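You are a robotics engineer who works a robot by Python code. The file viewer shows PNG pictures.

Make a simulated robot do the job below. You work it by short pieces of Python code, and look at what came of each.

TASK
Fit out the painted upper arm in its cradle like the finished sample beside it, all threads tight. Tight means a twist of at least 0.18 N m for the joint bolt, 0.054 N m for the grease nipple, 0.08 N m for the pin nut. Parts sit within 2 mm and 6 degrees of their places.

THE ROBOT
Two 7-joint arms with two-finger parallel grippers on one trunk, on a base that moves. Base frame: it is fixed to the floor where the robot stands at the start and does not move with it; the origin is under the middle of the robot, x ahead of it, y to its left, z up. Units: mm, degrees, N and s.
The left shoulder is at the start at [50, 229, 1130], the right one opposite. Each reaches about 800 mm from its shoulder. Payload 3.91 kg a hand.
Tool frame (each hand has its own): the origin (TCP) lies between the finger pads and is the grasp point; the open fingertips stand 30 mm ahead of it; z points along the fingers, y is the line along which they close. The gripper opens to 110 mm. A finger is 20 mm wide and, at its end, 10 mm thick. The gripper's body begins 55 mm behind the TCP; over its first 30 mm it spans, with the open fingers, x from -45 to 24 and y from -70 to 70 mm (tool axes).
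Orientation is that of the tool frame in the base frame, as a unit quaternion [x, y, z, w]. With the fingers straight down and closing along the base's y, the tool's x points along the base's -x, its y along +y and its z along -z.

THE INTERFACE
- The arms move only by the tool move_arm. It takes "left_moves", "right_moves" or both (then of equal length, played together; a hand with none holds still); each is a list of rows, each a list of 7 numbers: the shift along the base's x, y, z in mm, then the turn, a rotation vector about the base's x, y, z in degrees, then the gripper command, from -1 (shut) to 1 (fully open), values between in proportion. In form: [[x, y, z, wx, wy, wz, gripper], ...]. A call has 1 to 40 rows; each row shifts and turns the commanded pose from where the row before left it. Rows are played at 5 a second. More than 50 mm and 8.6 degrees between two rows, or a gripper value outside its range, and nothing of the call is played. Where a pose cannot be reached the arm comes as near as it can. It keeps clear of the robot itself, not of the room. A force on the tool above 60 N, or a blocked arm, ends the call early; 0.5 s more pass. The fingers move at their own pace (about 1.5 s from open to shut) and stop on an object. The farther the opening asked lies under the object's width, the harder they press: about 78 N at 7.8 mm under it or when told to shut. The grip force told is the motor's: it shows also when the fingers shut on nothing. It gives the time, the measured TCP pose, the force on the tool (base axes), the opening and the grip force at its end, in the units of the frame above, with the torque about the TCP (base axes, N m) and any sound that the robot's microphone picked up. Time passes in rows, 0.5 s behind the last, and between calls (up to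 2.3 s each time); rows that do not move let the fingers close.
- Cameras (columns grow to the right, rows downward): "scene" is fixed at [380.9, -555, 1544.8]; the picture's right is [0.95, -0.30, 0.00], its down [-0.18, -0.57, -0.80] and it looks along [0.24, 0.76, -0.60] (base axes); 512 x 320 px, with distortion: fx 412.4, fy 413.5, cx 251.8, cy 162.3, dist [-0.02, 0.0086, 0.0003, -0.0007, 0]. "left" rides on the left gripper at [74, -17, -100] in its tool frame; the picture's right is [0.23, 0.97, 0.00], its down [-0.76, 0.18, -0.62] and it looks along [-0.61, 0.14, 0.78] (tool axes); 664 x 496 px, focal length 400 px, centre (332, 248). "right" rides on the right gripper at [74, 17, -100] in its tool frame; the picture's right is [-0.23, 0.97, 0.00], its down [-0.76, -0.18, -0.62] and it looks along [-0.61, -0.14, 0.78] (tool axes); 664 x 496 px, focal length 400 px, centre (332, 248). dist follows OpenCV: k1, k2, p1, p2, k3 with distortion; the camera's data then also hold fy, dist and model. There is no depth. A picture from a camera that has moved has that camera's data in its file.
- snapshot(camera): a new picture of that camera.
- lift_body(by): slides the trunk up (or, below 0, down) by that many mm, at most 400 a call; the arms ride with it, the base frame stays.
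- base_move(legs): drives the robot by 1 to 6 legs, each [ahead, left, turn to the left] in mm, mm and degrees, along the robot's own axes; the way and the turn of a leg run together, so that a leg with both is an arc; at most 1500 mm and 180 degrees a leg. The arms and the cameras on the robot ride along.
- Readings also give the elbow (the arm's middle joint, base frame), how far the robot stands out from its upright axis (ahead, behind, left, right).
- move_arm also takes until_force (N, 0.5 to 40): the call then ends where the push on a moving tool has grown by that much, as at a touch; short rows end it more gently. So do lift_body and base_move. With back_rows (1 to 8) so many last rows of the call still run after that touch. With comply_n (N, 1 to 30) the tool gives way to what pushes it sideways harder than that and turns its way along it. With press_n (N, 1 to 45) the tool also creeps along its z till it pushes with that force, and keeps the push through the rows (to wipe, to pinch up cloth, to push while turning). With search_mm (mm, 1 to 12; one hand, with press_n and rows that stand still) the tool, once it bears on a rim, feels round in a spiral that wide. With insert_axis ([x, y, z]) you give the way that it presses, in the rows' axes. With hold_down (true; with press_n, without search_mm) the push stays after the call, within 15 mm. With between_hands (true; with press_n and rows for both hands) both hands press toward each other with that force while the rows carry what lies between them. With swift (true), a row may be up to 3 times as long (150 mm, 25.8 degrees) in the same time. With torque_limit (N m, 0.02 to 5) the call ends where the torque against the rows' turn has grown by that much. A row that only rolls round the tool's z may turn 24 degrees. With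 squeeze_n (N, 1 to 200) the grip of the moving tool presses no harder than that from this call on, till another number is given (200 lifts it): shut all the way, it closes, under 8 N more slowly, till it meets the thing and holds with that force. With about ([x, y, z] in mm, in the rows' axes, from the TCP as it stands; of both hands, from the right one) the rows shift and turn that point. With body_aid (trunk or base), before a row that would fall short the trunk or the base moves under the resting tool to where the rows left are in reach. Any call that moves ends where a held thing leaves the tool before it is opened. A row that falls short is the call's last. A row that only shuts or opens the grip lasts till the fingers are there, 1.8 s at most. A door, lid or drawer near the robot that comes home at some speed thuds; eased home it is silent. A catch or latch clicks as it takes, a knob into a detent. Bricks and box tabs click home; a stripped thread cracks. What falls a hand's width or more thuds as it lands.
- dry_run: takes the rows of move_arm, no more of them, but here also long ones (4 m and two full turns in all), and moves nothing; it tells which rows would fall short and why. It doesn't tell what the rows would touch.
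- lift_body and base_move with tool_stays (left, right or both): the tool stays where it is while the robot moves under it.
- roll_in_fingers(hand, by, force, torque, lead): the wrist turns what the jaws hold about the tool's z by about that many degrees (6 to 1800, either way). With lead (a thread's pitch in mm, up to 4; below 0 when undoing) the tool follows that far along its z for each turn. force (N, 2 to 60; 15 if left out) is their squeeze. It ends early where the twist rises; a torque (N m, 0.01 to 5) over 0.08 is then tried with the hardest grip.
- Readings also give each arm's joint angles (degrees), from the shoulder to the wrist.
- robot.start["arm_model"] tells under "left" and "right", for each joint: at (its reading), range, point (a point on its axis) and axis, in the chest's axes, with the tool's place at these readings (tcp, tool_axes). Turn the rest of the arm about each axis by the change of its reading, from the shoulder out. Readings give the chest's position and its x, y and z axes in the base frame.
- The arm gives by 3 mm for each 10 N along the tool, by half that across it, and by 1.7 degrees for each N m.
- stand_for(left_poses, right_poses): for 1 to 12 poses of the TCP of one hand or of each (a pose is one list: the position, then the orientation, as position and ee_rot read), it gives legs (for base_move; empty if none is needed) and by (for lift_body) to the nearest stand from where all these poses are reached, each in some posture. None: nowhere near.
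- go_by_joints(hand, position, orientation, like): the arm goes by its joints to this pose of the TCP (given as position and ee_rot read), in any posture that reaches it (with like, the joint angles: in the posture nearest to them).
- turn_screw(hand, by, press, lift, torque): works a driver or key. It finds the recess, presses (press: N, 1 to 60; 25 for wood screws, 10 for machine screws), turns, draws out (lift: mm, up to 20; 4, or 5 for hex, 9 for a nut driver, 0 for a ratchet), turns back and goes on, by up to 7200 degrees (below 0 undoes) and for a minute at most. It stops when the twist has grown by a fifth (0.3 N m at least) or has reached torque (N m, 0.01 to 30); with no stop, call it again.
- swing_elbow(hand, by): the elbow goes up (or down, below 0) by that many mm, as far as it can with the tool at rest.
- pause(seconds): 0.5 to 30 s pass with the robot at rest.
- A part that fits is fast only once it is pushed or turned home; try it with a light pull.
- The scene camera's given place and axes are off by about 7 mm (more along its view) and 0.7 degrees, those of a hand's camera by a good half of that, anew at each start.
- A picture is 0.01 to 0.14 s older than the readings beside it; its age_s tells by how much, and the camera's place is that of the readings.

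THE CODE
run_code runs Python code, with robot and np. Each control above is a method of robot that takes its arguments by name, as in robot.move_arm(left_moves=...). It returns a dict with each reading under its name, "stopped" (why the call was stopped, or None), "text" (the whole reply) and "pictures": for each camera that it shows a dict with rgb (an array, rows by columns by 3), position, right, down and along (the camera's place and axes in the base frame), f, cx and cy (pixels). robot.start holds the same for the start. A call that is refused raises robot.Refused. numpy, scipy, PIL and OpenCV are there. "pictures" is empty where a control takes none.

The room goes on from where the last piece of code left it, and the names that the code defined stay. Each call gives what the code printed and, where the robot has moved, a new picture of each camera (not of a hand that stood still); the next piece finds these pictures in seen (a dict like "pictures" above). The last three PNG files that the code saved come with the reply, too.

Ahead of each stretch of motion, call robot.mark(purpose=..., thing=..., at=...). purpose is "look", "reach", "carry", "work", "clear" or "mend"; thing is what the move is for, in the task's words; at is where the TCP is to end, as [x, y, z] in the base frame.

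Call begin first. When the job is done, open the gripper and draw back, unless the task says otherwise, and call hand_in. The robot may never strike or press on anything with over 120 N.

Request:
begin()

```text
The code runs in /workdir/runs/start0.
time_s: 0.0
left_position: [427.4, 405.3, 1241.8]
left_ee_rot: [0.0, 1.0, 0.0, 0.001]
left_wrist_force: [-0.1, -0.5, 0.1]
left_ft_torque: [-0.01, 0.02, 0.02]
left_finger_gap: 110.1
left_finger_force: 0.1
left_joint angles: [-20.0, 135.3, 33.3, 72.9, 129.8, -105.6, 10.0]
left_elbow: [143.5, 443.8, 1340.0]
right_position: [415.0, 34.0, 1161.0]
right_ee_rot: [0.0, 1.0, 0.0, 0.001]
right_wrist_force: [-0.9, -0.6, 0.1]
right_ft_torque: [0.0, -0.04, 0.0]
right_finger_gap: 110.1
right_finger_force: 0.0
right_joint angles: [108.9, 4.2, -72.8, 77.1, -74.5, 111.5, -101.3]
right_elbow: [341.1, -231.5, 1235.1]
trunk travel left (down, up): [-350.0, 153.0]
robot x, y, heading: [-2.1, 1.7, -0.2]
stands out: [473.0, 295.0, 510.0, 298.0]
chest position: [1.8, 0.6, 1129.6]
chest axes: [[1.0, 0.0, 0.0], [0.0, 1.0, 0.0], [0.0, 0.0, 1.0]]
at 0 s; pictures: scene, right, left
```

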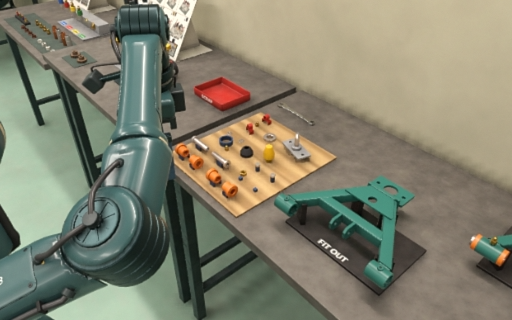

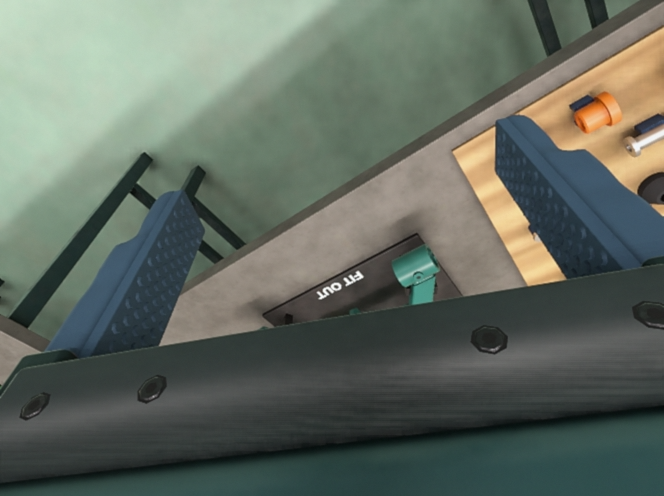

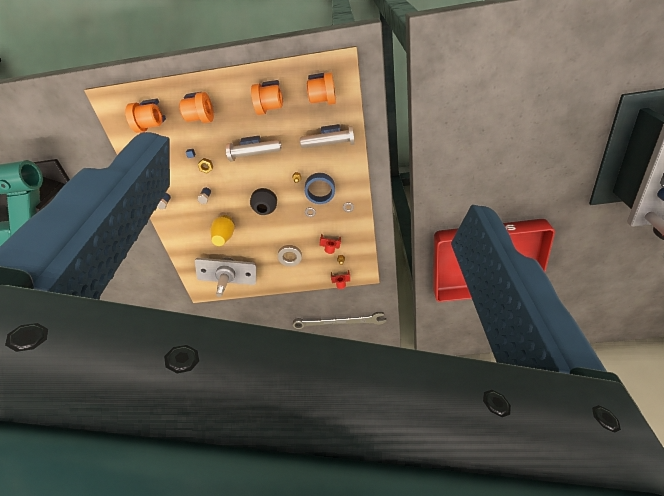

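```python
import numpy as np, cv2
from PIL import Image
s=robot.start
for k,v in s.items():
    if k not in ('pictures','text'): print(k, v)
for c,p in s['pictures'].items():
    print(c,{k:v for k,v in p.items() if k!='rgb'})
def up(img,box,sc,name):
    x0,y0,x1,y1=box
    im=cv2.resize(img[y0:y1,x0:x1],None,fx=sc,fy=sc,interpolation=cv2.INTER_CUBIC)
    Image.fromarray(im).save(name)
up(s['pictures']['scene']['rgb'],(160,70,512,310),4,'a.png')
up(s['pictures']['left']['rgb'],(70,30,410,340),4,'b.png')
print([m for m in dir(robot) if not m.startswith('_')])
```

```text
stopped None
time_s 0.0
left_position [427.4, 405.3, 1241.8]
left_ee_rot [0.0, 1.0, 0.0, 0.001]
left_wrist_force [-0.1, -0.5, 0.1]
left_ft_torque [-0.01, 0.02, 0.02]
left_finger_gap 110.1
left_finger_force 0.1
left_joint angles [-20.0, 135.3, 33.3, 72.9, 129.8, -105.6, 10.0]
left_elbow [143.5, 443.8, 1340.0]
right_position [415.0, 34.0, 1161.0]
right_ee_rot [0.0, 1.0, 0.0, 0.001]
right_wrist_force [-0.9, -0.6, 0.1]
right_ft_torque [0.0, -0.04, 0.0]
right_finger_gap 110.1
right_finger_force 0.0
right_joint angles [108.9, 4.2, -72.8, 77.1, -74.5, 111.5, -101.3]
right_elbow [341.1, -231.5, 1235.1]
trunk travel left (down, up) [-350.0, 153.0]
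robot x, y, heading [-2.1, 1.7, -0.2]
stands out [473.0, 295.0, 510.0, 298.0]
chest position [1.8, 0.6, 1129.6]
chest axes [[1.0, 0.0, 0.0], [0.0, 1.0, 0.0], [0.0, 0.0, 1.0]]
arm_model {'left': {'at': [-20.04, 135.3, 33.31, 72.95, 129.76, -105.59, 10.01], 'range': [[-66.0, 170.0], [-23.0, 147.0], [-147.0, 147.0], [2.0, 144.0], [-164.0, 164.0], [-115.0, 115.0], [-172.0, 172.0]], 'point': [[50.0, 164.6, 0.0], [50.0, 229.0, 0.0], [72.7, 294.4, 62.1], [143.9, 439.2, 208.5], [234.2, 439.0, 246.7], [427.7, 404.9, 301.5], [427.7, 404.9, 246.5]], 'axis': [[0.0, -1.0, 0.0], [0.9394, 0.0, -0.3428], [-0.2436, -0.7034, -0.6677], [0.3144, 0.594, -0.7405], [-0.9486, 0.1669, -0.2689], [-0.1733, -0.9849, 0.0001], [0.0, 0.0001, 1.0]], 'slides': [False, False, False, False, False, False, False], 'tcp': [427.7, 404.9, 111.5], 'tool_axes': [[-1.0, -0.0005, 0.0], [-0.0005, 1.0, -0.0001], [0.0, -0.0001, -1.0]]}, 'right': {'at': [108.92, 4.23, -72.81, 77.12, -74.55, 111.51, -101.26], 'range': [[-66.0, 170.0], [-23.0, 147.0], [-147.0, 147.0], [2.0, 144.0], [-164.0, 164.0], [-115.0, 115.0], [-172.0, 172.0]], 'point': [[50.0, -164.6, 0.0], [50.0, -229.0, 0.0], [137.7, -235.9, 30.1], [341.9, -232.8, 106.3], [377.8, -150.9, 146.5], [414.9, 35.2, 221.3], [414.9, 35.2, 166.3]], 'axis': [[0.0, -1.0, 0.0], [0.3243, 0.0, -0.946], [0.9434, -0.0737, 0.3234], [-0.3304, -0.2947, 0.8967], [0.1818, 0.9124, 0.3668], [-0.9807, 0.1954, 0.0], [0.0, 0.0001, -1.0]], 'slides': [False, False, False, False, False, False, False], 'tcp': [414.9, 35.3, 31.3], 'tool_axes': [[-1.0, 0.0001, 0.0], [0.0001, 1.0, 0.0001], [0.0, 0.0001, -1.0]]}}
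scene {'position': array([ 380.9, -555. , 1544.8]), 'right': array([ 0.9528, -0.3037,  0.    ]), 'down': array([-0.1826, -0.573 , -0.799 ]), 'along': array([ 0.2426,  0.7612, -0.6014]), 'f': 412.4, 'cx': 251.8, 'cy': 162.3, 'fy': 413.5, 'dist': array([-0.02  ,  0.0086,  0.0003, -0.0007,  0.    ]), 'model': 'radial', 'age_s': 0.086}
right {'position': array([ 341.5,   52.8, 1261. ]), 'right': array([0.2261, 0.9741, 0.0011]), 'down': array([ 0.762 , -0.1777,  0.6227]), 'along': array([ 0.6068, -0.14  , -0.7825]), 'f': 400.2, 'cx': 332.0, 'cy': 248.0, 'age_s': 0.041}
left {'position': array([ 354.4,  386.5, 1341.5]), 'right': array([-2.271e-01,  9.738e-01, -3.000e-04]), 'down': array([0.7611, 0.1776, 0.6238]), 'along': array([ 0.6075,  0.1415, -0.7816]), 'f': 400.2, 'cx': 332.0, 'cy': 248.0, 'age_s': 0.037}
['Refused', 'start']
at 0 s; pictures: a.png, b.png
```

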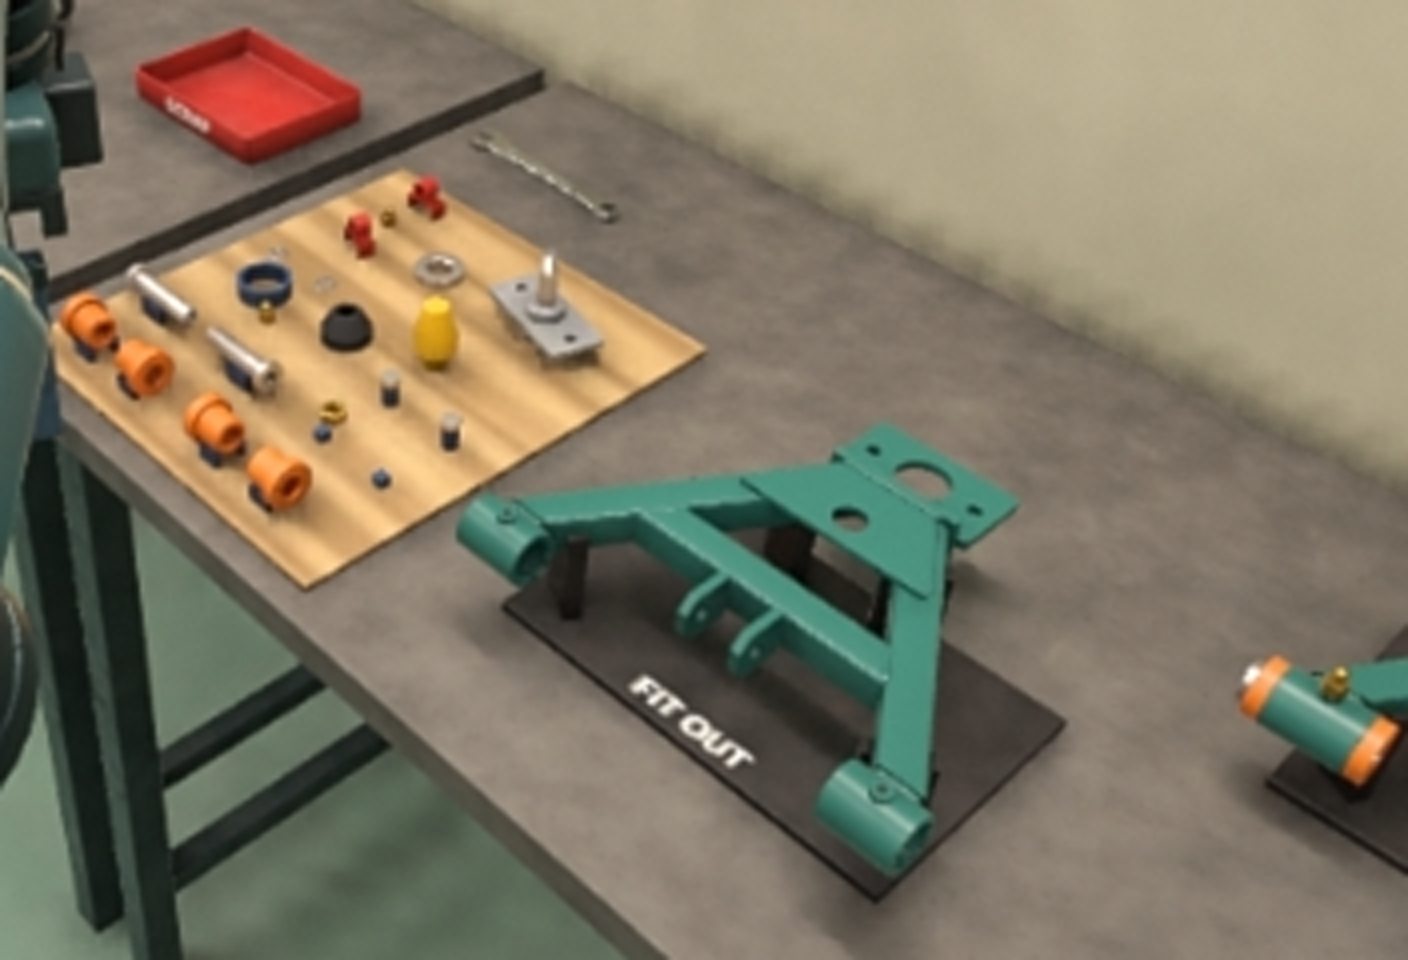

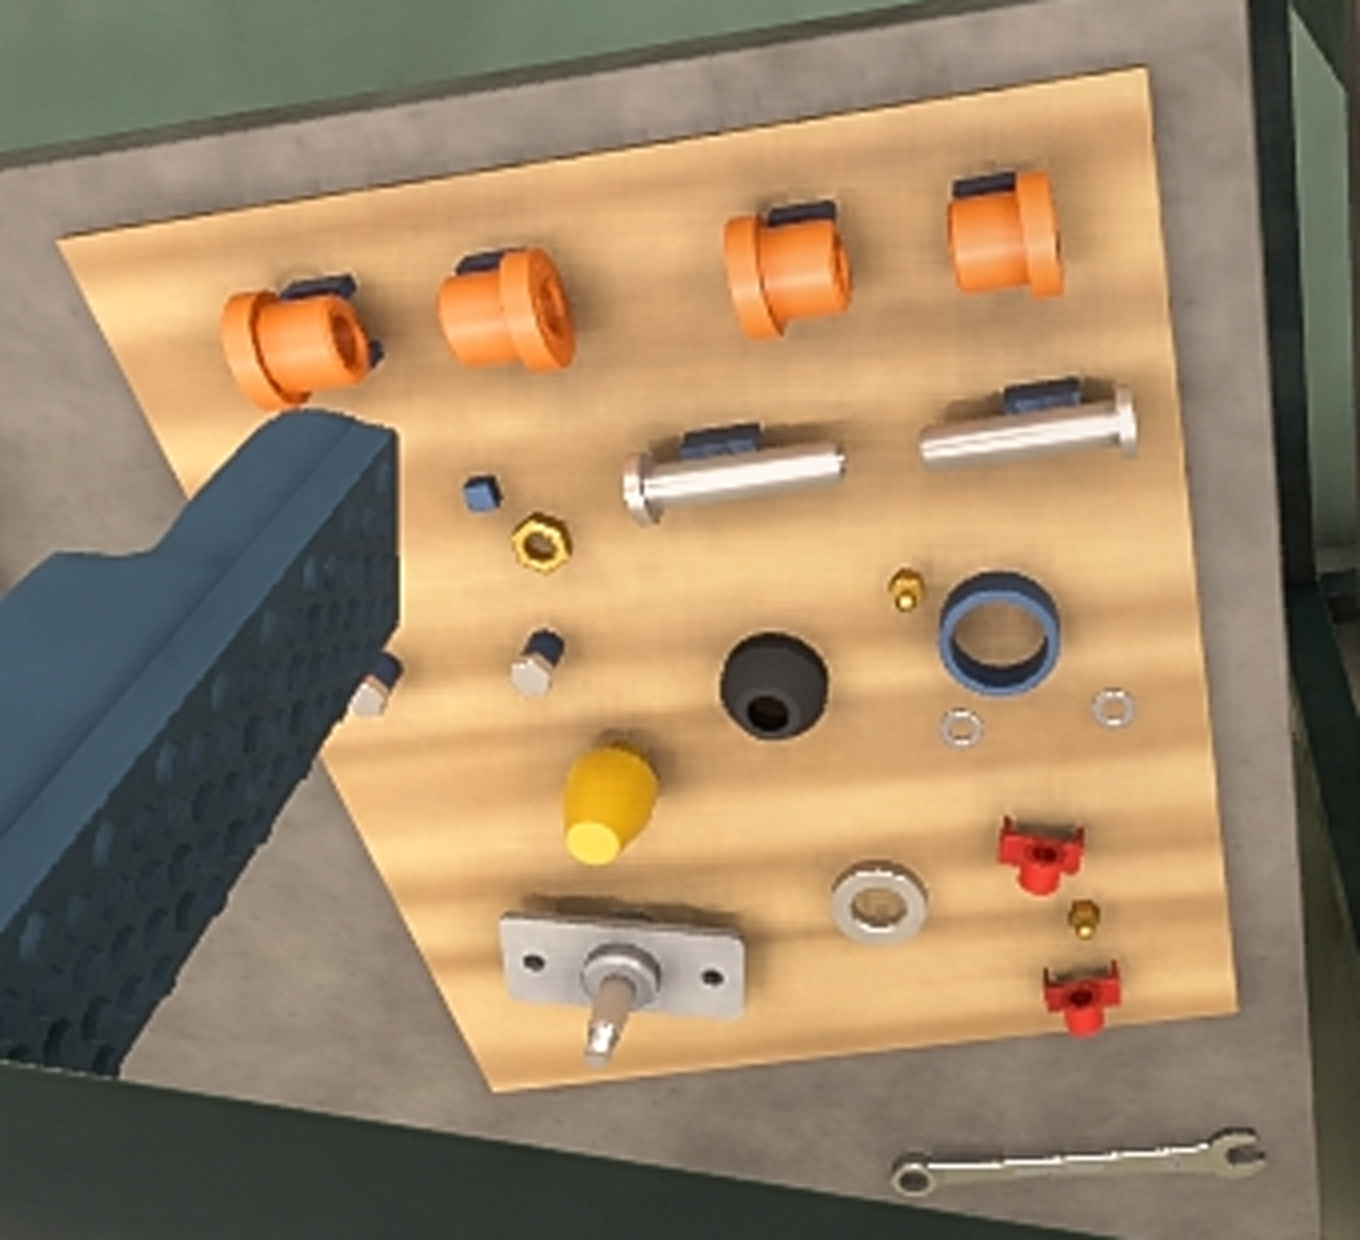

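```python
from scipy.spatial.transform import Rotation as R
def ray(p,u,v):
    if 'dist' in p and p.get('dist') is not None:
        K=np.array([[p['f'],0,p['cx']],[0,p.get('fy',p['f']),p['cy']],[0,0,1]])
        x,y=cv2.undistortPoints(np.array([[[u,v]]],float),K,np.array(p['dist']))[0,0]
    else:
        x=(u-p['cx'])/p['f']; y=(v-p['cy'])/p['f']
    d=np.array(p['right'])*x+np.array(p['down'])*y+np.array(p['along'])
    return np.array(p['position'],float),d/np.linalg.norm(d)
def onz(p,u,v,z):
    o,d=ray(p,u,v); return o+d*(z-o[2])/d[2]
def proj(p,X):
    X=np.atleast_2d(np.array(X,float))-np.array(p['position'])
    x=X@p['right'];y=X@p['down'];z=X@p['along']
    x=x/z;y=y/z
    if p.get('dist') is not None:
        k1,k2,p1,p2,k3=p['dist'];r2=x*x+y*y
        f=1+k1*r2+k2*r2*r2+k3*r2**3
        x,y=x*f+2*p1*x*y+p2*(r2+2*x*x),y*f+p1*(r2+2*y*y)+2*p2*x*y
    return np.stack([p['cx']+p['f']*x,p['cy']+p.get('fy',p['f'])*y],-1)
def tri(*obs):
    A=np.zeros((3,3));b=np.zeros(3);rs=[]
    for p,u,v in obs:
        o,d=ray(p,u,v);M=np.eye(3)-np.outer(d,d);A+=M;b+=M@o;rs.append((o,M))
    X=np.linalg.solve(A,b)
    return X,[round(float(np.linalg.norm(M@(X-o))),2) for o,M in rs]
np.set_printoptions(precision=2,suppress=True,linewidth=150)
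S0=s['pictures']['scene'];L0=s['pictures']['left'];R0=s['pictures']['right']
def A(u,v): return (S0,160+(u+.5)/4-.5,70+(v+.5)/4-.5)
def B(u,v): return (L0,70+(u+.5)/4-.5,30+(v+.5)/4-.5)
for n,a,b in [('c1',(305,587),(57,240)),('c2',(706,350),(493,1092)),('c3',(405,168),(1237,1011)),('washer',(439,267),(880,904)),('yellowtop',(436,304),(593,842)),('pin',(549,255),(597,1055)),('bolt',(390,376),(532,677)),('nut',(332,410),(541,543)),('wr',(606,211),(912,1179)),('boot',(346,311),(769,712))]:
    print(n,tri(A(*a),B(*b)))
print(tri(A(305,587),(R0,452,151)))
print(tri(B(57,240),(R0,452,151)))
```

```text
c1 (array([563.58, 132.73, 850.99]), [3.79, 3.79])
c2 (array([895.18, 266.98, 859.89]), [3.92, 3.92])
c3 (array([770.6 , 561.38, 866.61]), [4.07, 4.07])
washer (array([746.67, 411.41, 868.3 ]), [3.82, 3.82])
yellowtop (array([707.33, 310.28, 909.51]), [3.72, 3.72])
pin (array([792.49, 319.9 , 926.23]), [3.31, 3.31])
bolt (array([665.81, 281.24, 879.08]), [4.34, 4.34])
nut (array([624.55, 278.61, 861.86]), [4.53, 4.53])
wr (array([900.66, 450.85, 866.76]), [4.71, 4.71])
boot (array([659.54, 360.27, 881.3 ]), [4.83, 4.83])
(array([562.12, 140.68, 841.1 ]), [0.15, 0.15])
(array([559.53, 137.24, 856.81]), [5.19, 5.19])
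at 0 s; pictures: none, as the robot has not moved
```

```python
th=np.radians(22)
def UV(X): 
    return np.array([X[0]*np.cos(th)+X[1]*np.sin(th),-X[0]*np.sin(th)+X[1]*np.cos(th),X[2]])
for n,a,z in [('c1',(305,587),850),('c2',(706,350),850),('c3',(405,168),850),('base FL',(503,606),855),('base FR',(877,902),855),('base BR',(1066,722),855),('eyeL top',(508,513),935),('eyeR top',(882,790),935),('joint hole',(922,480),930),('h1',(874,451),930),('h2',(974,511),930),('sample nip',(1337,688),935),('sample base',(1268,783),855),('edge',(667,958),848),('edge',(70,425),848)]:
    X=onz(*A(*a),z);print(n,X,UV(X))
print(tri(A(508,513),(R0,419,277)))
print(tri(A(508,513),(L0,2,186)))
print(tri(A(503,606),(R0,418,234)))
up(R0['rgb'],(240,190,480,350),5,'a.png')
up(L0['rgb'],(0,130,120,260),6,'b.png')
up(S0['rgb'],(0,0,260,130),5,'c.png')
```

```text
c1 [559.96 131.99 850.  ] [568.64 -87.38 850.  ]
c2 [897.8  274.71 850.  ] [935.33 -81.61 850.  ]
c3 [775.58 583.27 850.  ] [937.6  250.26 850.  ]
base FL [664.72  76.71 855.  ] [ 645.06 -177.89  855.  ]
base FR [ 765.22 -167.57  855.  ] [ 646.73 -442.03  855.  ]
base BR [924.64 -99.23 855.  ] [ 820.14 -438.38  855.  ]
eyeL top [660.6   69.42 935.  ] [ 638.5 -183.1  935. ]
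eyeR top [ 755.11 -160.4   935.  ] [ 640.03 -431.59  935.  ]
joint hole [898.65  28.59 930.  ] [ 843.92 -310.14  930.  ]
h1 [886.28  59.63 930.  ] [ 844.08 -276.72  930.  ]
h2 [911.69  -3.31 930.  ] [ 844.06 -344.59  930.  ]
sample nip [1002.99 -175.    935.  ] [ 864.4  -537.98  935.  ]
sample base [1000.3  -167.29  855.  ] [ 864.8  -529.83  855.  ]
edge [ 656.58 -160.14  848.  ] [ 548.78 -394.44  848.  ]
edge [451.99 330.27 848.  ] [542.8 136.9 848. ]
(array([665.21,  79.56, 925.26]), [0.15, 0.15])
(array([662.89,  69.63, 936.72]), [2.86, 2.86])
(array([671.94,  92.44, 838.05]), [0.24, 0.24])
at 0 s; pictures: a.png, b.png, c.png
```

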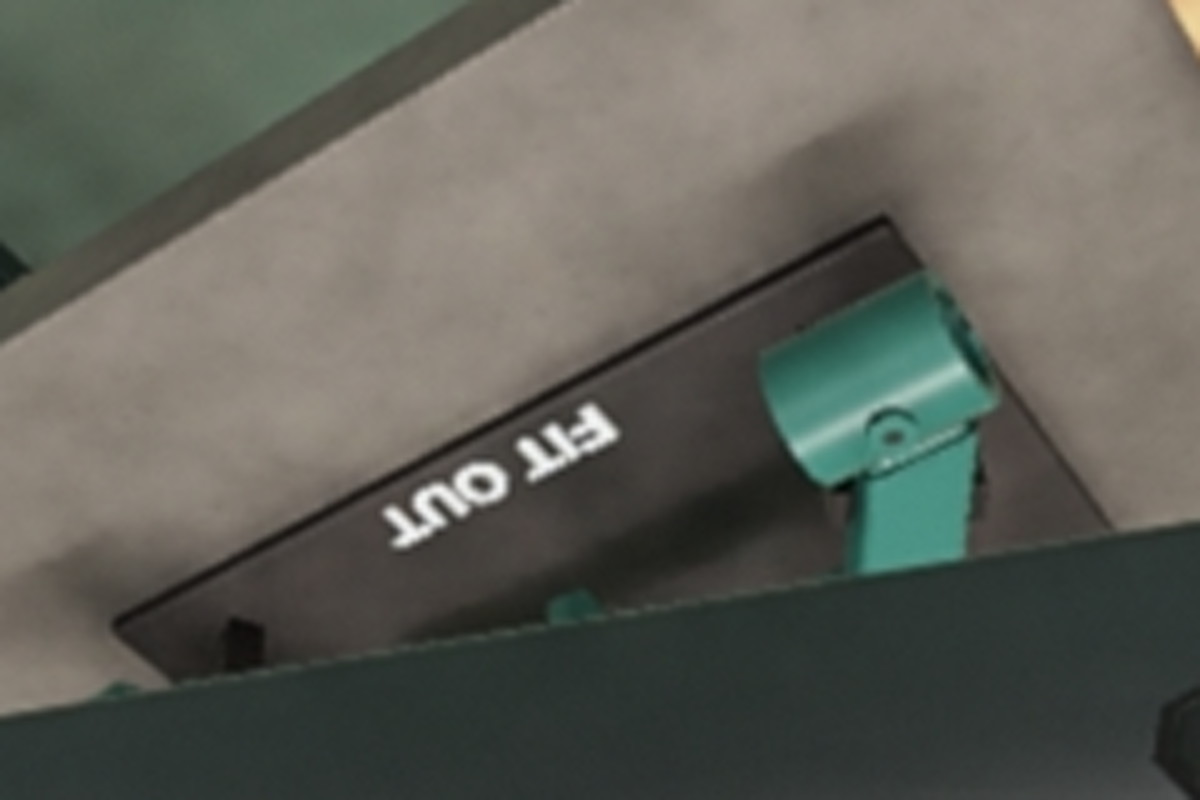

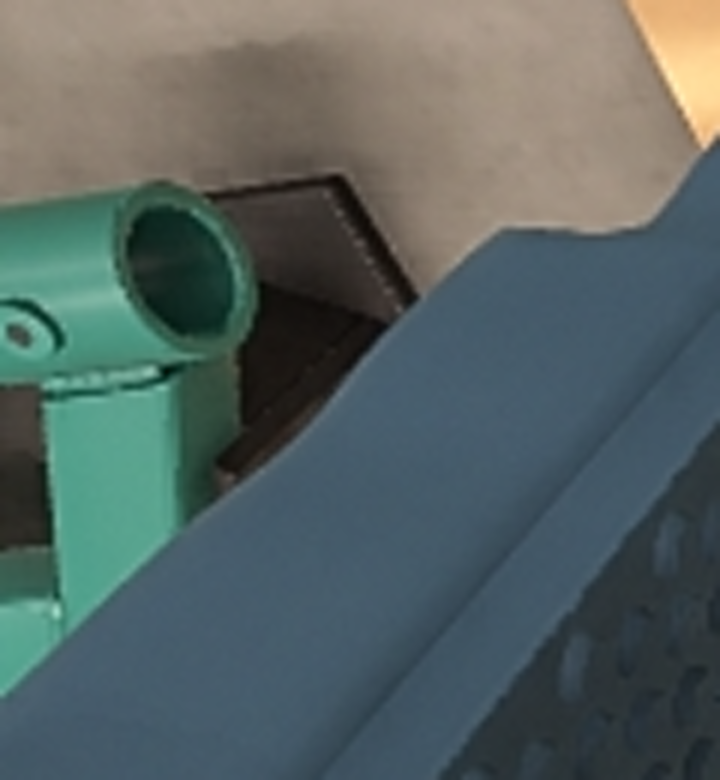

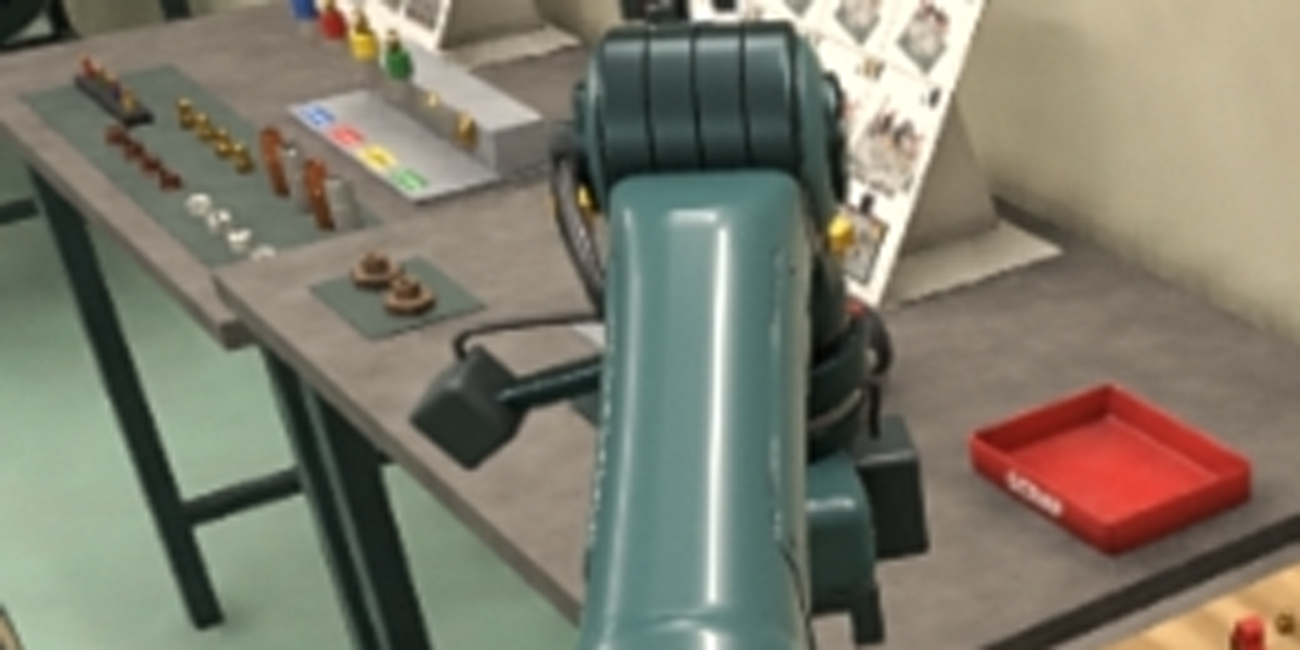

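```python
def XY(U,V,z=0):
    return np.array([U*np.cos(th)-V*np.sin(th),U*np.sin(th)+V*np.cos(th),z])
def show(r):
    for k,v in r.items():
        if k not in('pictures','text'): print(k,v)
robot.mark(purpose='reach',thing='upper arm in its cradle',at=[float(x) for x in XY(645,-296,1161)])
r=robot.base_move(legs=[[290,-282,22]])
print(r['text'])
```

```text
time_s: 3.4
left_position: [582.6, 306.6, 1242.0]
left_ee_rot: [-0.189, 0.982, 0.001, 0.0]
left_wrist_force: [0.5, -0.1, -0.1]
left_ft_torque: [-0.04, 0.01, -0.02]
left_finger_gap: 110.1
left_finger_force: 0.1
left_joint angles: [-20.0, 135.3, 33.3, 72.9, 129.8, -105.6, 10.0]
left_elbow: [307.8, 236.7, 1336.4]
right_position: [708.9, -42.1, 1160.6]
right_ee_rot: [-0.189, 0.982, 0.001, 0.0]
right_wrist_force: [0.4, 0.1, -0.7]
right_ft_torque: [-0.02, -0.01, -0.01]
right_finger_gap: 110.1
right_finger_force: 0.1
right_joint angles: [108.9, 4.2, -72.8, 77.1, -74.5, 111.5, -101.3]
right_elbow: [743.3, -318.0, 1234.4]
trunk travel left (down, up): [-350.0, 153.0]
robot x, y, heading: [338.4, -225.7, 21.8]
stands out: [473.0, 295.0, 510.0, 298.0]
chest position: [336.8, -227.1, 1130.0]
chest axes: [[0.9285, 0.3714, -0.0002], [-0.3714, 0.9285, 0.0], [0.0002, 0.0001, 1.0]]
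at 3 s; pictures: scene, right, left
```

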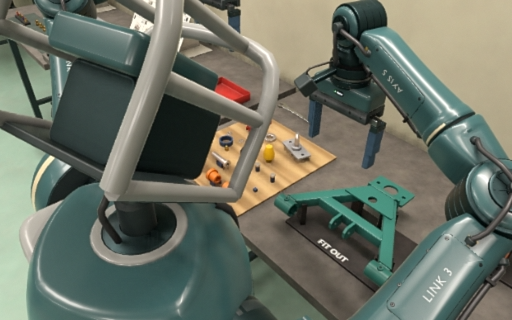

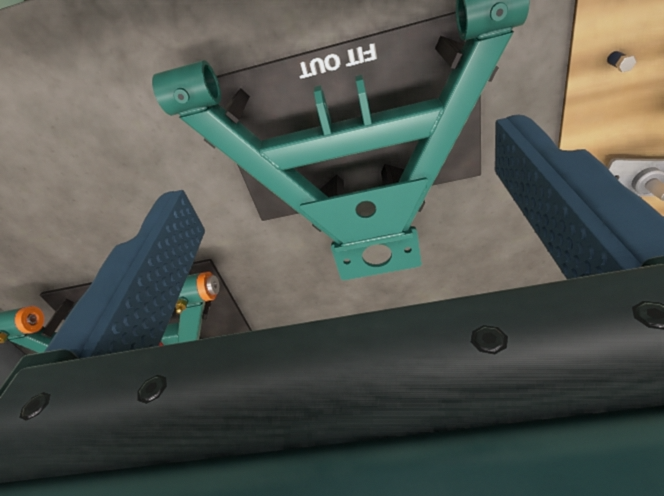

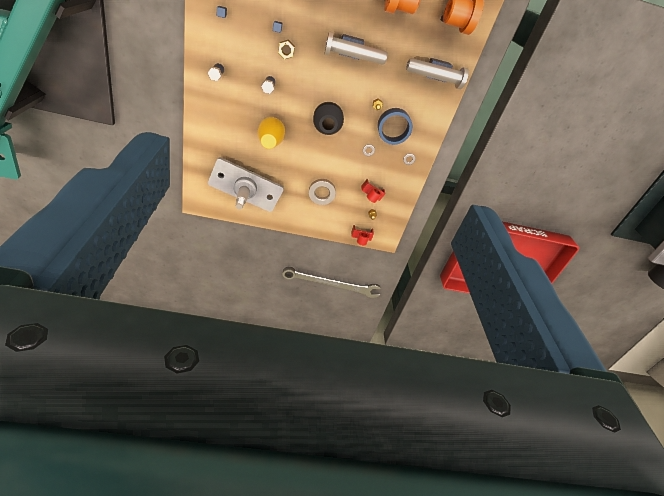

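```python
import pickle
RT=R.from_euler('z',th)   # table axes -> base
R0T=R.from_quat([0,1,0,0])
def ori(yaw=0,tilt=0,roll=0):
    # yaw: about the vertical; tilt>0: fingers lean to +U ; roll>0: fingers lean to +V
    return RT*R.from_euler('y',-tilt,degrees=True)*R.from_euler('x',roll,degrees=True)*R.from_euler('z',yaw,degrees=True)*R0T
ST={'r':r}
GR={'left':1.0,'right':1.0}
PICS={}
def keep(name,pics):
    for c,p in pics.items(): PICS[name+'_'+c[0]]=p
keep('p0',s['pictures']); keep('p1',seen)
def pose(h):
    return np.array(ST['r'][h+'_position'],float),R.from_quat(ST['r'][h+'_ee_rot'])
def gv(mm): return float(np.clip(mm/55.-1,-1,1))
def rows_to(h,wps,step=40,astep=7.5,start=None,minrows=1):
    # wps: list of (posUVz, rot or None, grip or None[, step]); rounded corners come from the arm's lag
    p,q=start if start else pose(h); g=GR[h]; rows=[]
    for w in wps:
        P=XY(*w[0]) if w[0] is not None else p; Q=w[1] if w[1] is not None else q; G=w[2] if len(w)>2 and w[2] is not None else g
        st=w[3] if len(w)>3 else step
        d=P-p; rv=(Q*q.inv()).as_rotvec(degrees=True)
        n=max(minrows,int(np.ceil(np.linalg.norm(d)/st-1e-6)),int(np.ceil(np.linalg.norm(rv)/astep-1e-6)))
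        for i in range(n): rows.append([float(x) for x in list(d/n)+list(rv/n)]+[float(G)])
        p,q,g=P,Q,G
    return rows
def brief(r,h=None):
    for hh in ([h] if h else ['left','right']):
        p=np.array(r[hh+'_position']);q=R.from_quat(r[hh+'_ee_rot'])
        e=(RT.inv()*q*R0T.inv()).as_rotvec(degrees=True)
        print(hh,'UVz',UV(p),'rotvec',e,'F',UV(r[hh+'_wrist_force']),'T',UV(r[hh+'_ft_torque']),'gap',r[hh+'_finger_gap'],'gf',r[hh+'_finger_force'],'elbow',UV(r[hh+'_elbow']),'J',r[hh+'_joint angles'])
    print('t',r['time_s'],'stopped',r['stopped'],'chest',UV(r['chest position']))
    known={'time_s','left_position','left_ee_rot','left_wrist_force','left_ft_torque','left_finger_gap','left_finger_force','left_joint angles','left_elbow','right_position','right_ee_rot','right_wrist_force','right_ft_torque','right_finger_gap','right_finger_force','right_joint angles','right_elbow','trunk travel left (down, up)','robot x, y, heading','stands out','chest position','chest axes'}
    for l in r['text'].split('\n'):
        if l.split(':')[0] not in known: print('  >',l)
def mv(h,rows,quiet=False,**kw):
    r=robot.move_arm(**{h+'_moves':rows},**kw); ST['r']=r; GR[h]=rows[-1][6]
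    if not quiet: brief(r,h)
    return r
def go(h,wps,step=40,astep=7.5,**kw):
    return mv(h,rows_to(h,wps,step,astep),**kw)
def dry(h,wps,**kw):
    r=robot.dry_run(**{h+'_moves':rows_to(h,wps,**kw)}); print(r['text']); return r
def mark(p,thing,uvz): robot.mark(purpose=p,thing=thing,at=[round(float(x),1) for x in XY(*uvz)])
brief(r)
w=[((837,-681,1085),ori(0,15),None)]
dry('right',w)
```

```text
left UVz [ 655.03   66.03 1242.  ] rotvec [ 0.11 -0.02 -0.21] F [ 0.43 -0.28 -0.1 ] T [-0.03  0.02 -0.02] gap 110.1 gf 0.1 elbow [ 374.06  104.16 1336.4 ] J [-20.0, 135.3, 33.3, 72.9, 129.8, -105.6, 10.0]
right UVz [ 641.51 -304.59 1160.6 ] rotvec [ 0.11 -0.02 -0.21] F [ 0.41 -0.06 -0.7 ] T [-0.02 -0.   -0.01] gap 110.1 gf 0.1 elbow [ 570.05 -573.29 1234.4 ] J [108.9, 4.2, -72.8, 77.1, -74.5, 111.5, -101.3]
t 3.4 stopped None chest [ 227.2  -336.73 1130.  ]
every row is in reach
at 3 s; pictures: scene
```

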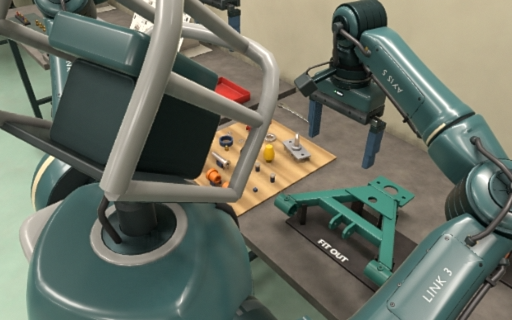

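```python
w=[((850,-681,1095),ori(0,12),None)]
mark('look','finished sample',w[0][0])
r=go('right',w)
p=robot.snapshot(camera='right')
print(p.keys())
PICS['s1']=p['pictures']['right']
up(PICS['s1']['rgb'],(100,0,560,340),3,'a.png')
```

```text
right UVz [ 851.18 -680.19 1096.2 ] rotvec [  0.11 -12.07  -0.19] F [-0.57  0.99  0.3 ] T [ 0.01 -0.02  0.01] gap 110.1 gf 0.1 elbow [ 525.6  -732.43 1207.7 ] J [107.8, 36.2, -94.5, 50.6, -85.6, 92.1, -165.8]
t 6.0 stopped None chest [ 227.13 -336.92 1130.  ]
  > right joints allow a turn about the tool's z of: [340.0, 0.0]
dict_keys(['stopped', 'text', 'taken', 'pictures'])
at 6 s; pictures: scene, right, a.png
```

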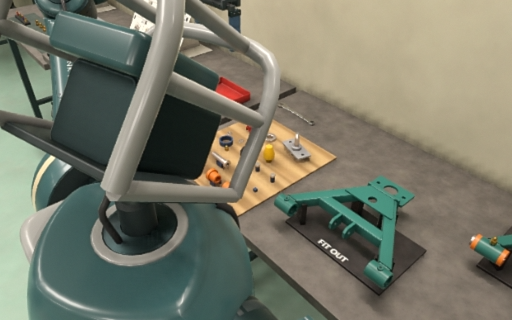

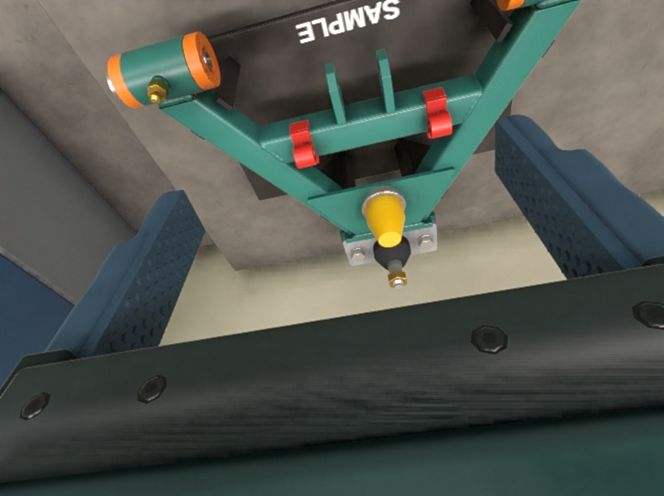

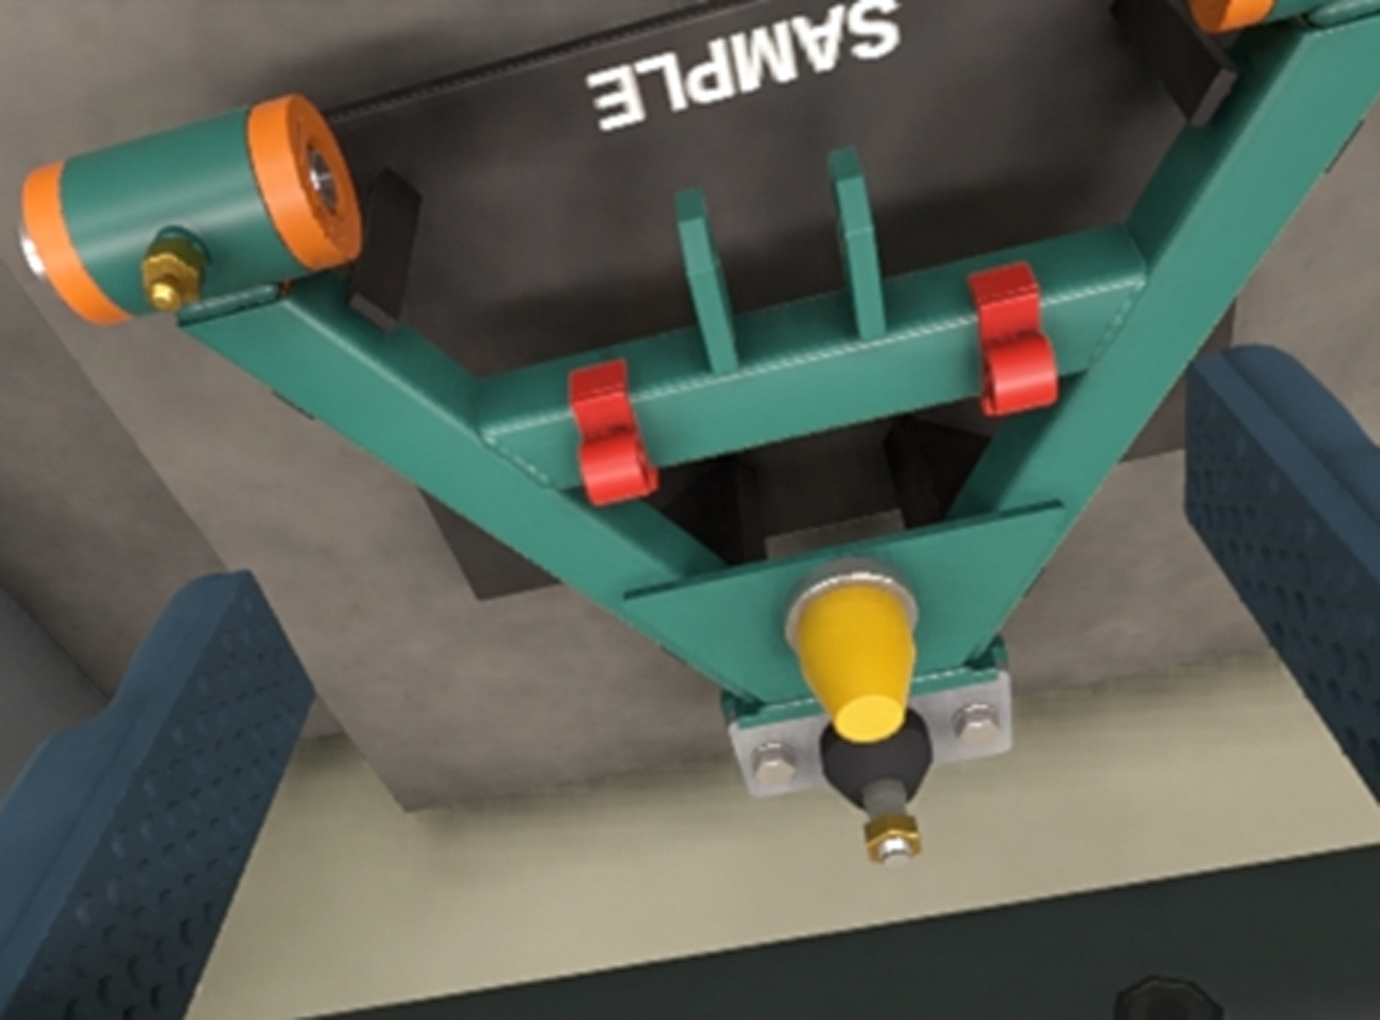

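```python
up(PICS['s1']['rgb'],(325,175,455,300),9,'a.png')
up(PICS['p1_l']['rgb'],(190,0,490,310),4,'b.png')
up(PICS['s1']['rgb'],(270,70,470,180),7,'c.png')
```

```text
at 6 s; pictures: a.png, b.png, c.png
```

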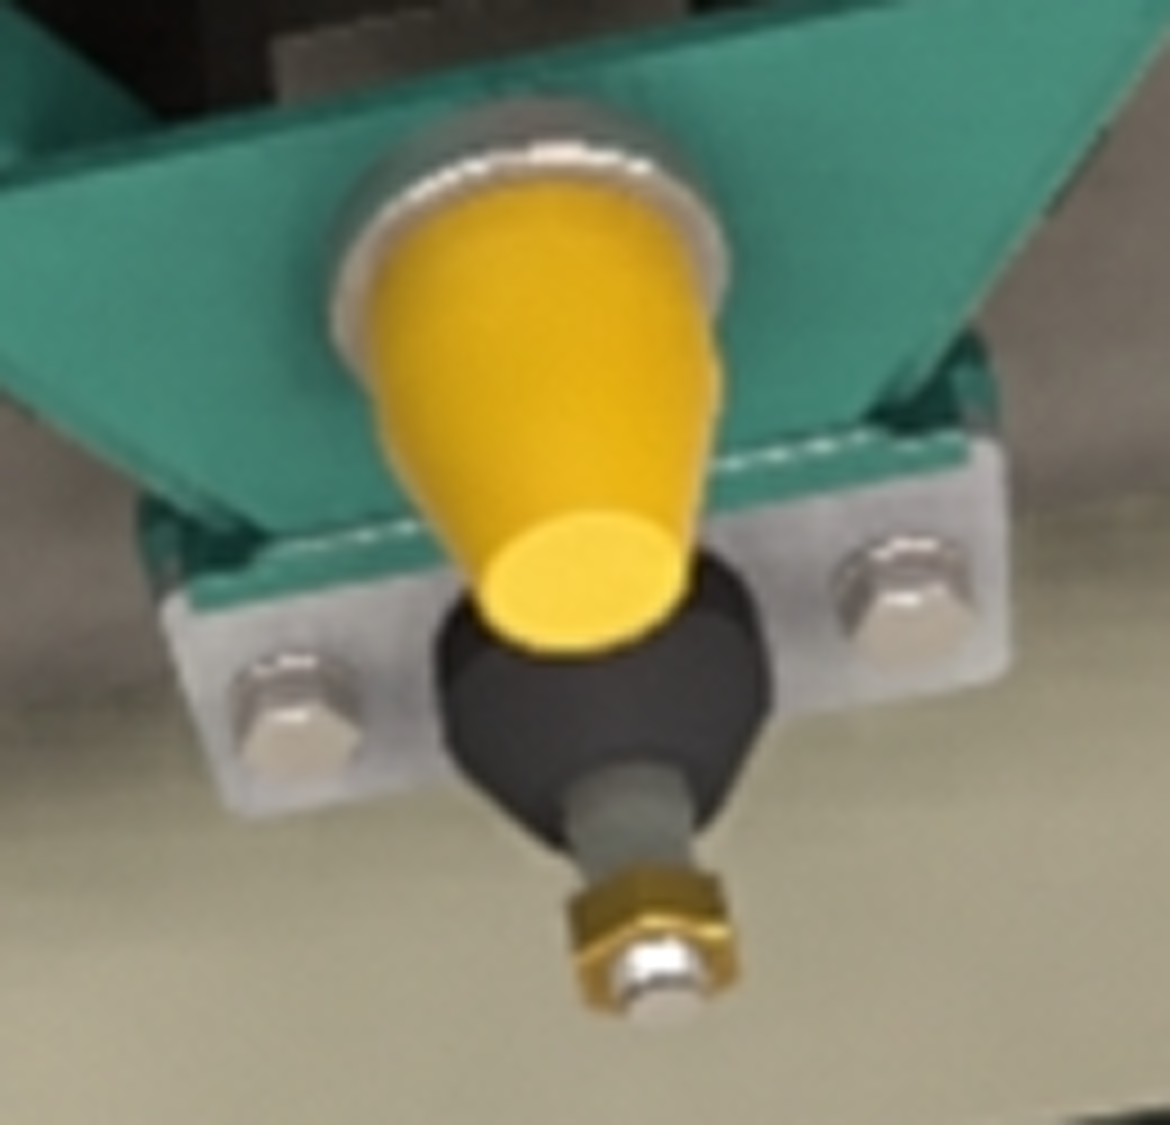

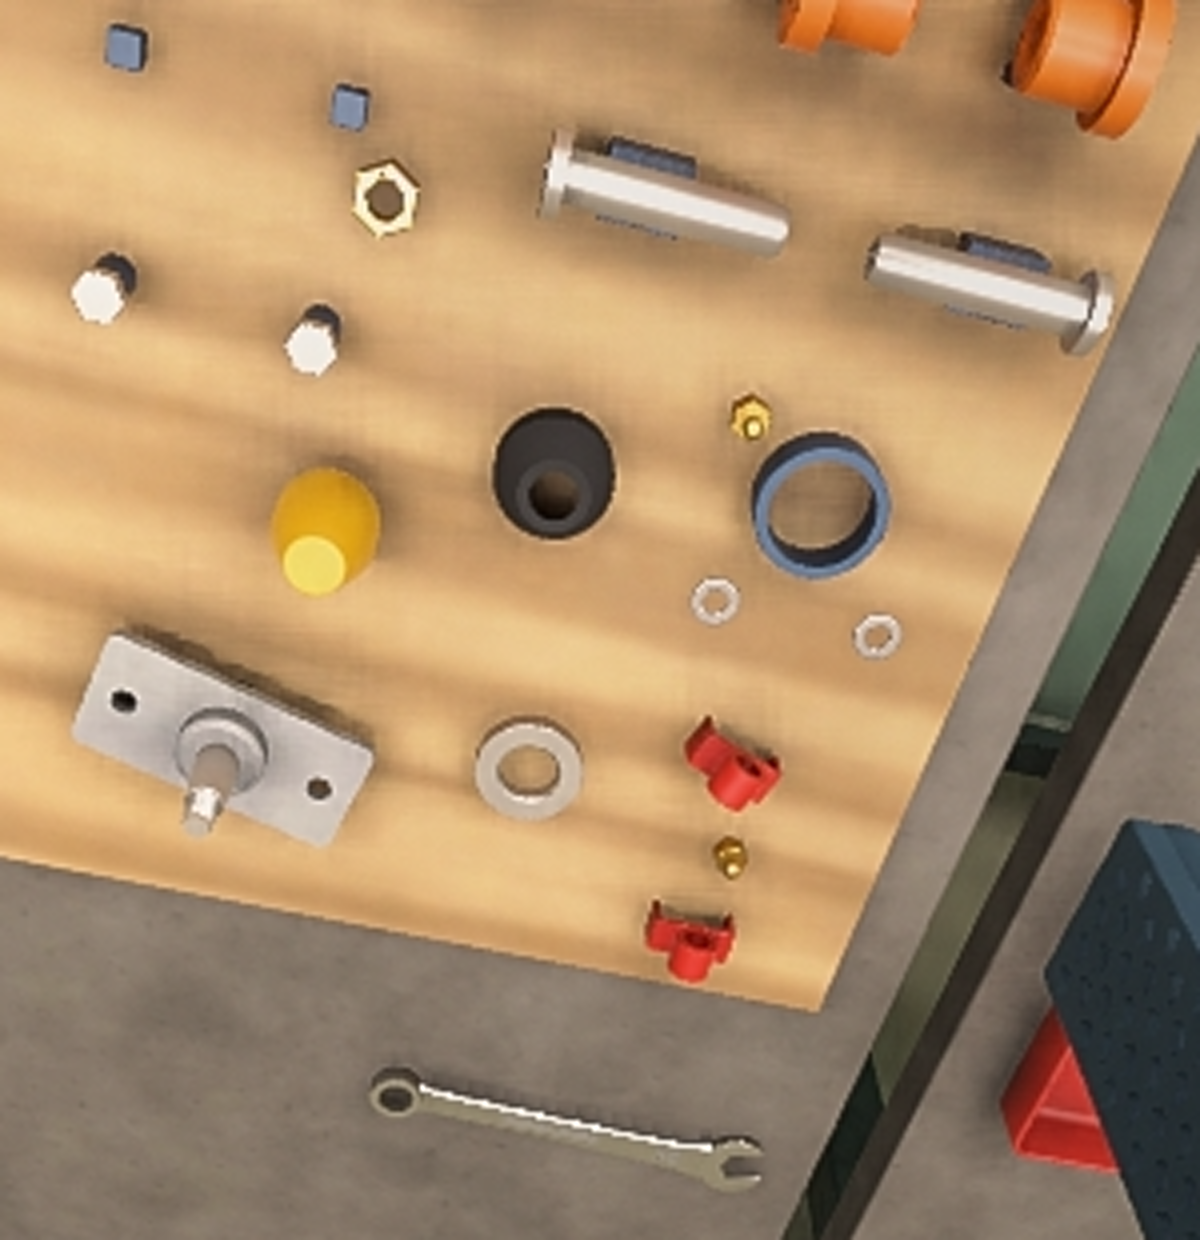

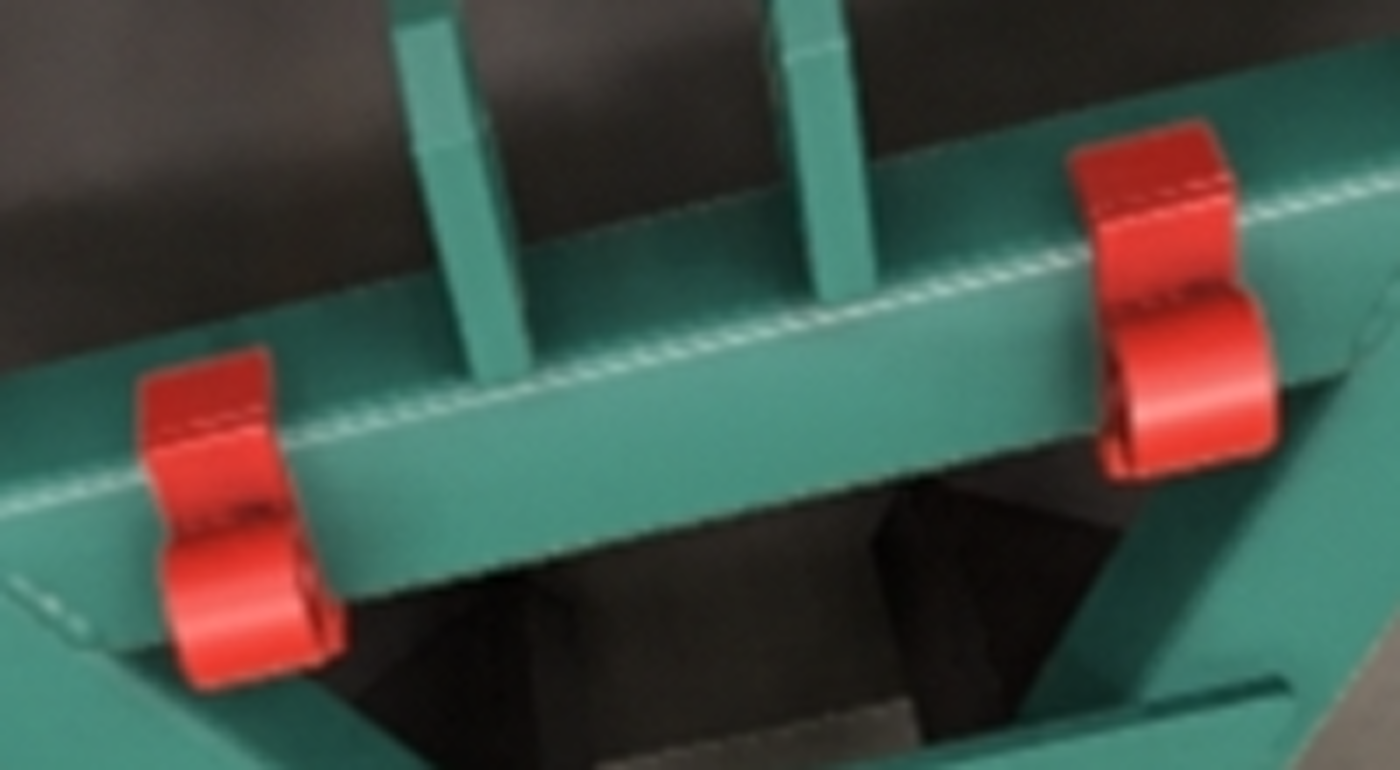

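```python
L1=PICS['p1_l'];R1=PICS['p1_r']
def C(u,v): return (L1,190+(u+.5)/4-.5,0+(v+.5)/4-.5)
pairs={'cubeA':((482,490),(349,107)),'nut':((541,543),(386,198)),'bolt2':((532,677),(311,347)),'bolt1':((370,700),(99,296)),'yellowtop':((593,842),(314,564)),'boot':((769,712),(553,495)),'ring':((999,641),(821,511)),'nip1':((905,600),(753,427)),'w1':((961,727),(715,601)),'w2':((1113,708),(877,636)),'W':((880,904),(529,770)),'pin':((597,1055),(197,823)),'jh1':((534,962),(124,700)),'jh2':((712,976),(319,789)),'nip2':((1085,932),(733,869)),'c3':((1237,1011),(821,1011)),'clip1':((1040,878),(737,792)),'clip2':((1083,1019),(689,964))}
for n,(b,c) in pairs.items():
    X,e=tri(B(*b),C(*c));print(n,UV(X),e)
print('c2',UV(tri(B(493,1092),(L1,182.5,212.5))[0]))
def P7(uvz,q): return [float(x) for x in XY(*uvz)]+[float(x) for x in q.as_quat()]
for U in (850,900,1000,1100):
    print(U,robot.stand_for(left_poses=[P7((U,-100,880),ori())])['text'])
```

```text
cubeA [673.44   7.64 853.11] [2.74, 2.74]
nut [693.07  21.21 856.21] [2.44, 2.44]
bolt2 [732.43   7.7  873.58] [1.94, 1.94]
bolt1 [732.68 -51.35 872.7 ] [1.49, 1.49]
yellowtop [782.92  18.77 903.29] [1.91, 1.91]
boot [758.93  83.68 873.31] [2.03, 2.03]
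ring [749.4  166.03 862.83] [1.99, 1.99]
nip1 [728.85 137.76 863.51] [2.32, 2.32]
w1 [789.92 144.64 851.04] [2.33, 2.33]
w2 [789.94 200.57 851.31] [2.1, 2.1]
W [862.8   98.18 856.7 ] [1.99, 1.99]
pin [867.12  -4.68 920.31] [2.11, 2.11]
jh1 [856.75 -37.5  874.03] [1.88, 1.88]
jh2 [876.71  28.49 872.21] [2.27, 2.27]
nip2 [881.   176.8  866.35] [1.61, 1.61]
c3 [944.43 232.41 854.7 ] [2.01, 2.01]
clip1 [842.4  165.53 878.72] [2.23, 2.23]
clip2 [918.81 170.49 875.62] [1.73, 1.73]
c2 [939.46 -90.56 858.44]
850 legs: [[150.0, 0.0, 0.0]]
by: 0.0
900 legs: [[150.0, 0.0, 0.0]]
by: 0.0
1000 legs: [[75.0, 75.0, 0.0], [0.0, 0.0, -60.0]]
by: 0.0
1100 legs: [[150.0, 150.0, 0.0], [0.0, 0.0, -90.0]]
by: 0.0
at 6 s; pictures: scene
```

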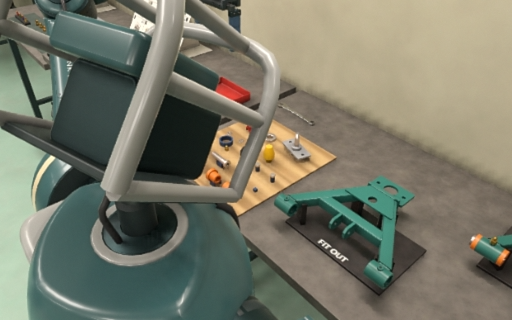

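```python
mark('reach','parts on the board',(780,100,1242))
r=robot.base_move(legs=[[125,35,0]]);ST['r']=r;brief(r)
print(r['robot x, y, heading'])
for c in('left','right'): PICS['p2_'+c[0]]=robot.snapshot(camera=c)['pictures'][c]
up(PICS['p2_r']['rgb'],(270,70,450,230),7,'a.png')
```

```text
left UVz [ 780.74  100.88 1241.6 ] rotvec [ 0.11 -0.02 -0.21] F [0.13 0.06 0.  ] T [-0.04  0.01  0.  ] gap 110.1 gf 0.0 elbow [ 496.51  137.63 1340.9 ] J [-20.0, 135.3, 33.3, 73.0, 129.8, -105.6, 10.0]
right UVz [ 975.01 -644.9  1096.3 ] rotvec [ -0.12 -12.03   0.03] F [ 0.37  0.39 -0.2 ] T [-0.01 -0.01 -0.02] gap 110.1 gf 0.1 elbow [ 649.26 -699.45 1209.9 ] J [107.8, 36.2, -94.5, 50.9, -85.7, 92.1, -165.7]
t 7.5 stopped None chest [ 351.43 -301.28 1129.6 ]
[438.3, -149.6, 21.8]
at 8 s; pictures: scene, right, left, a.png
```

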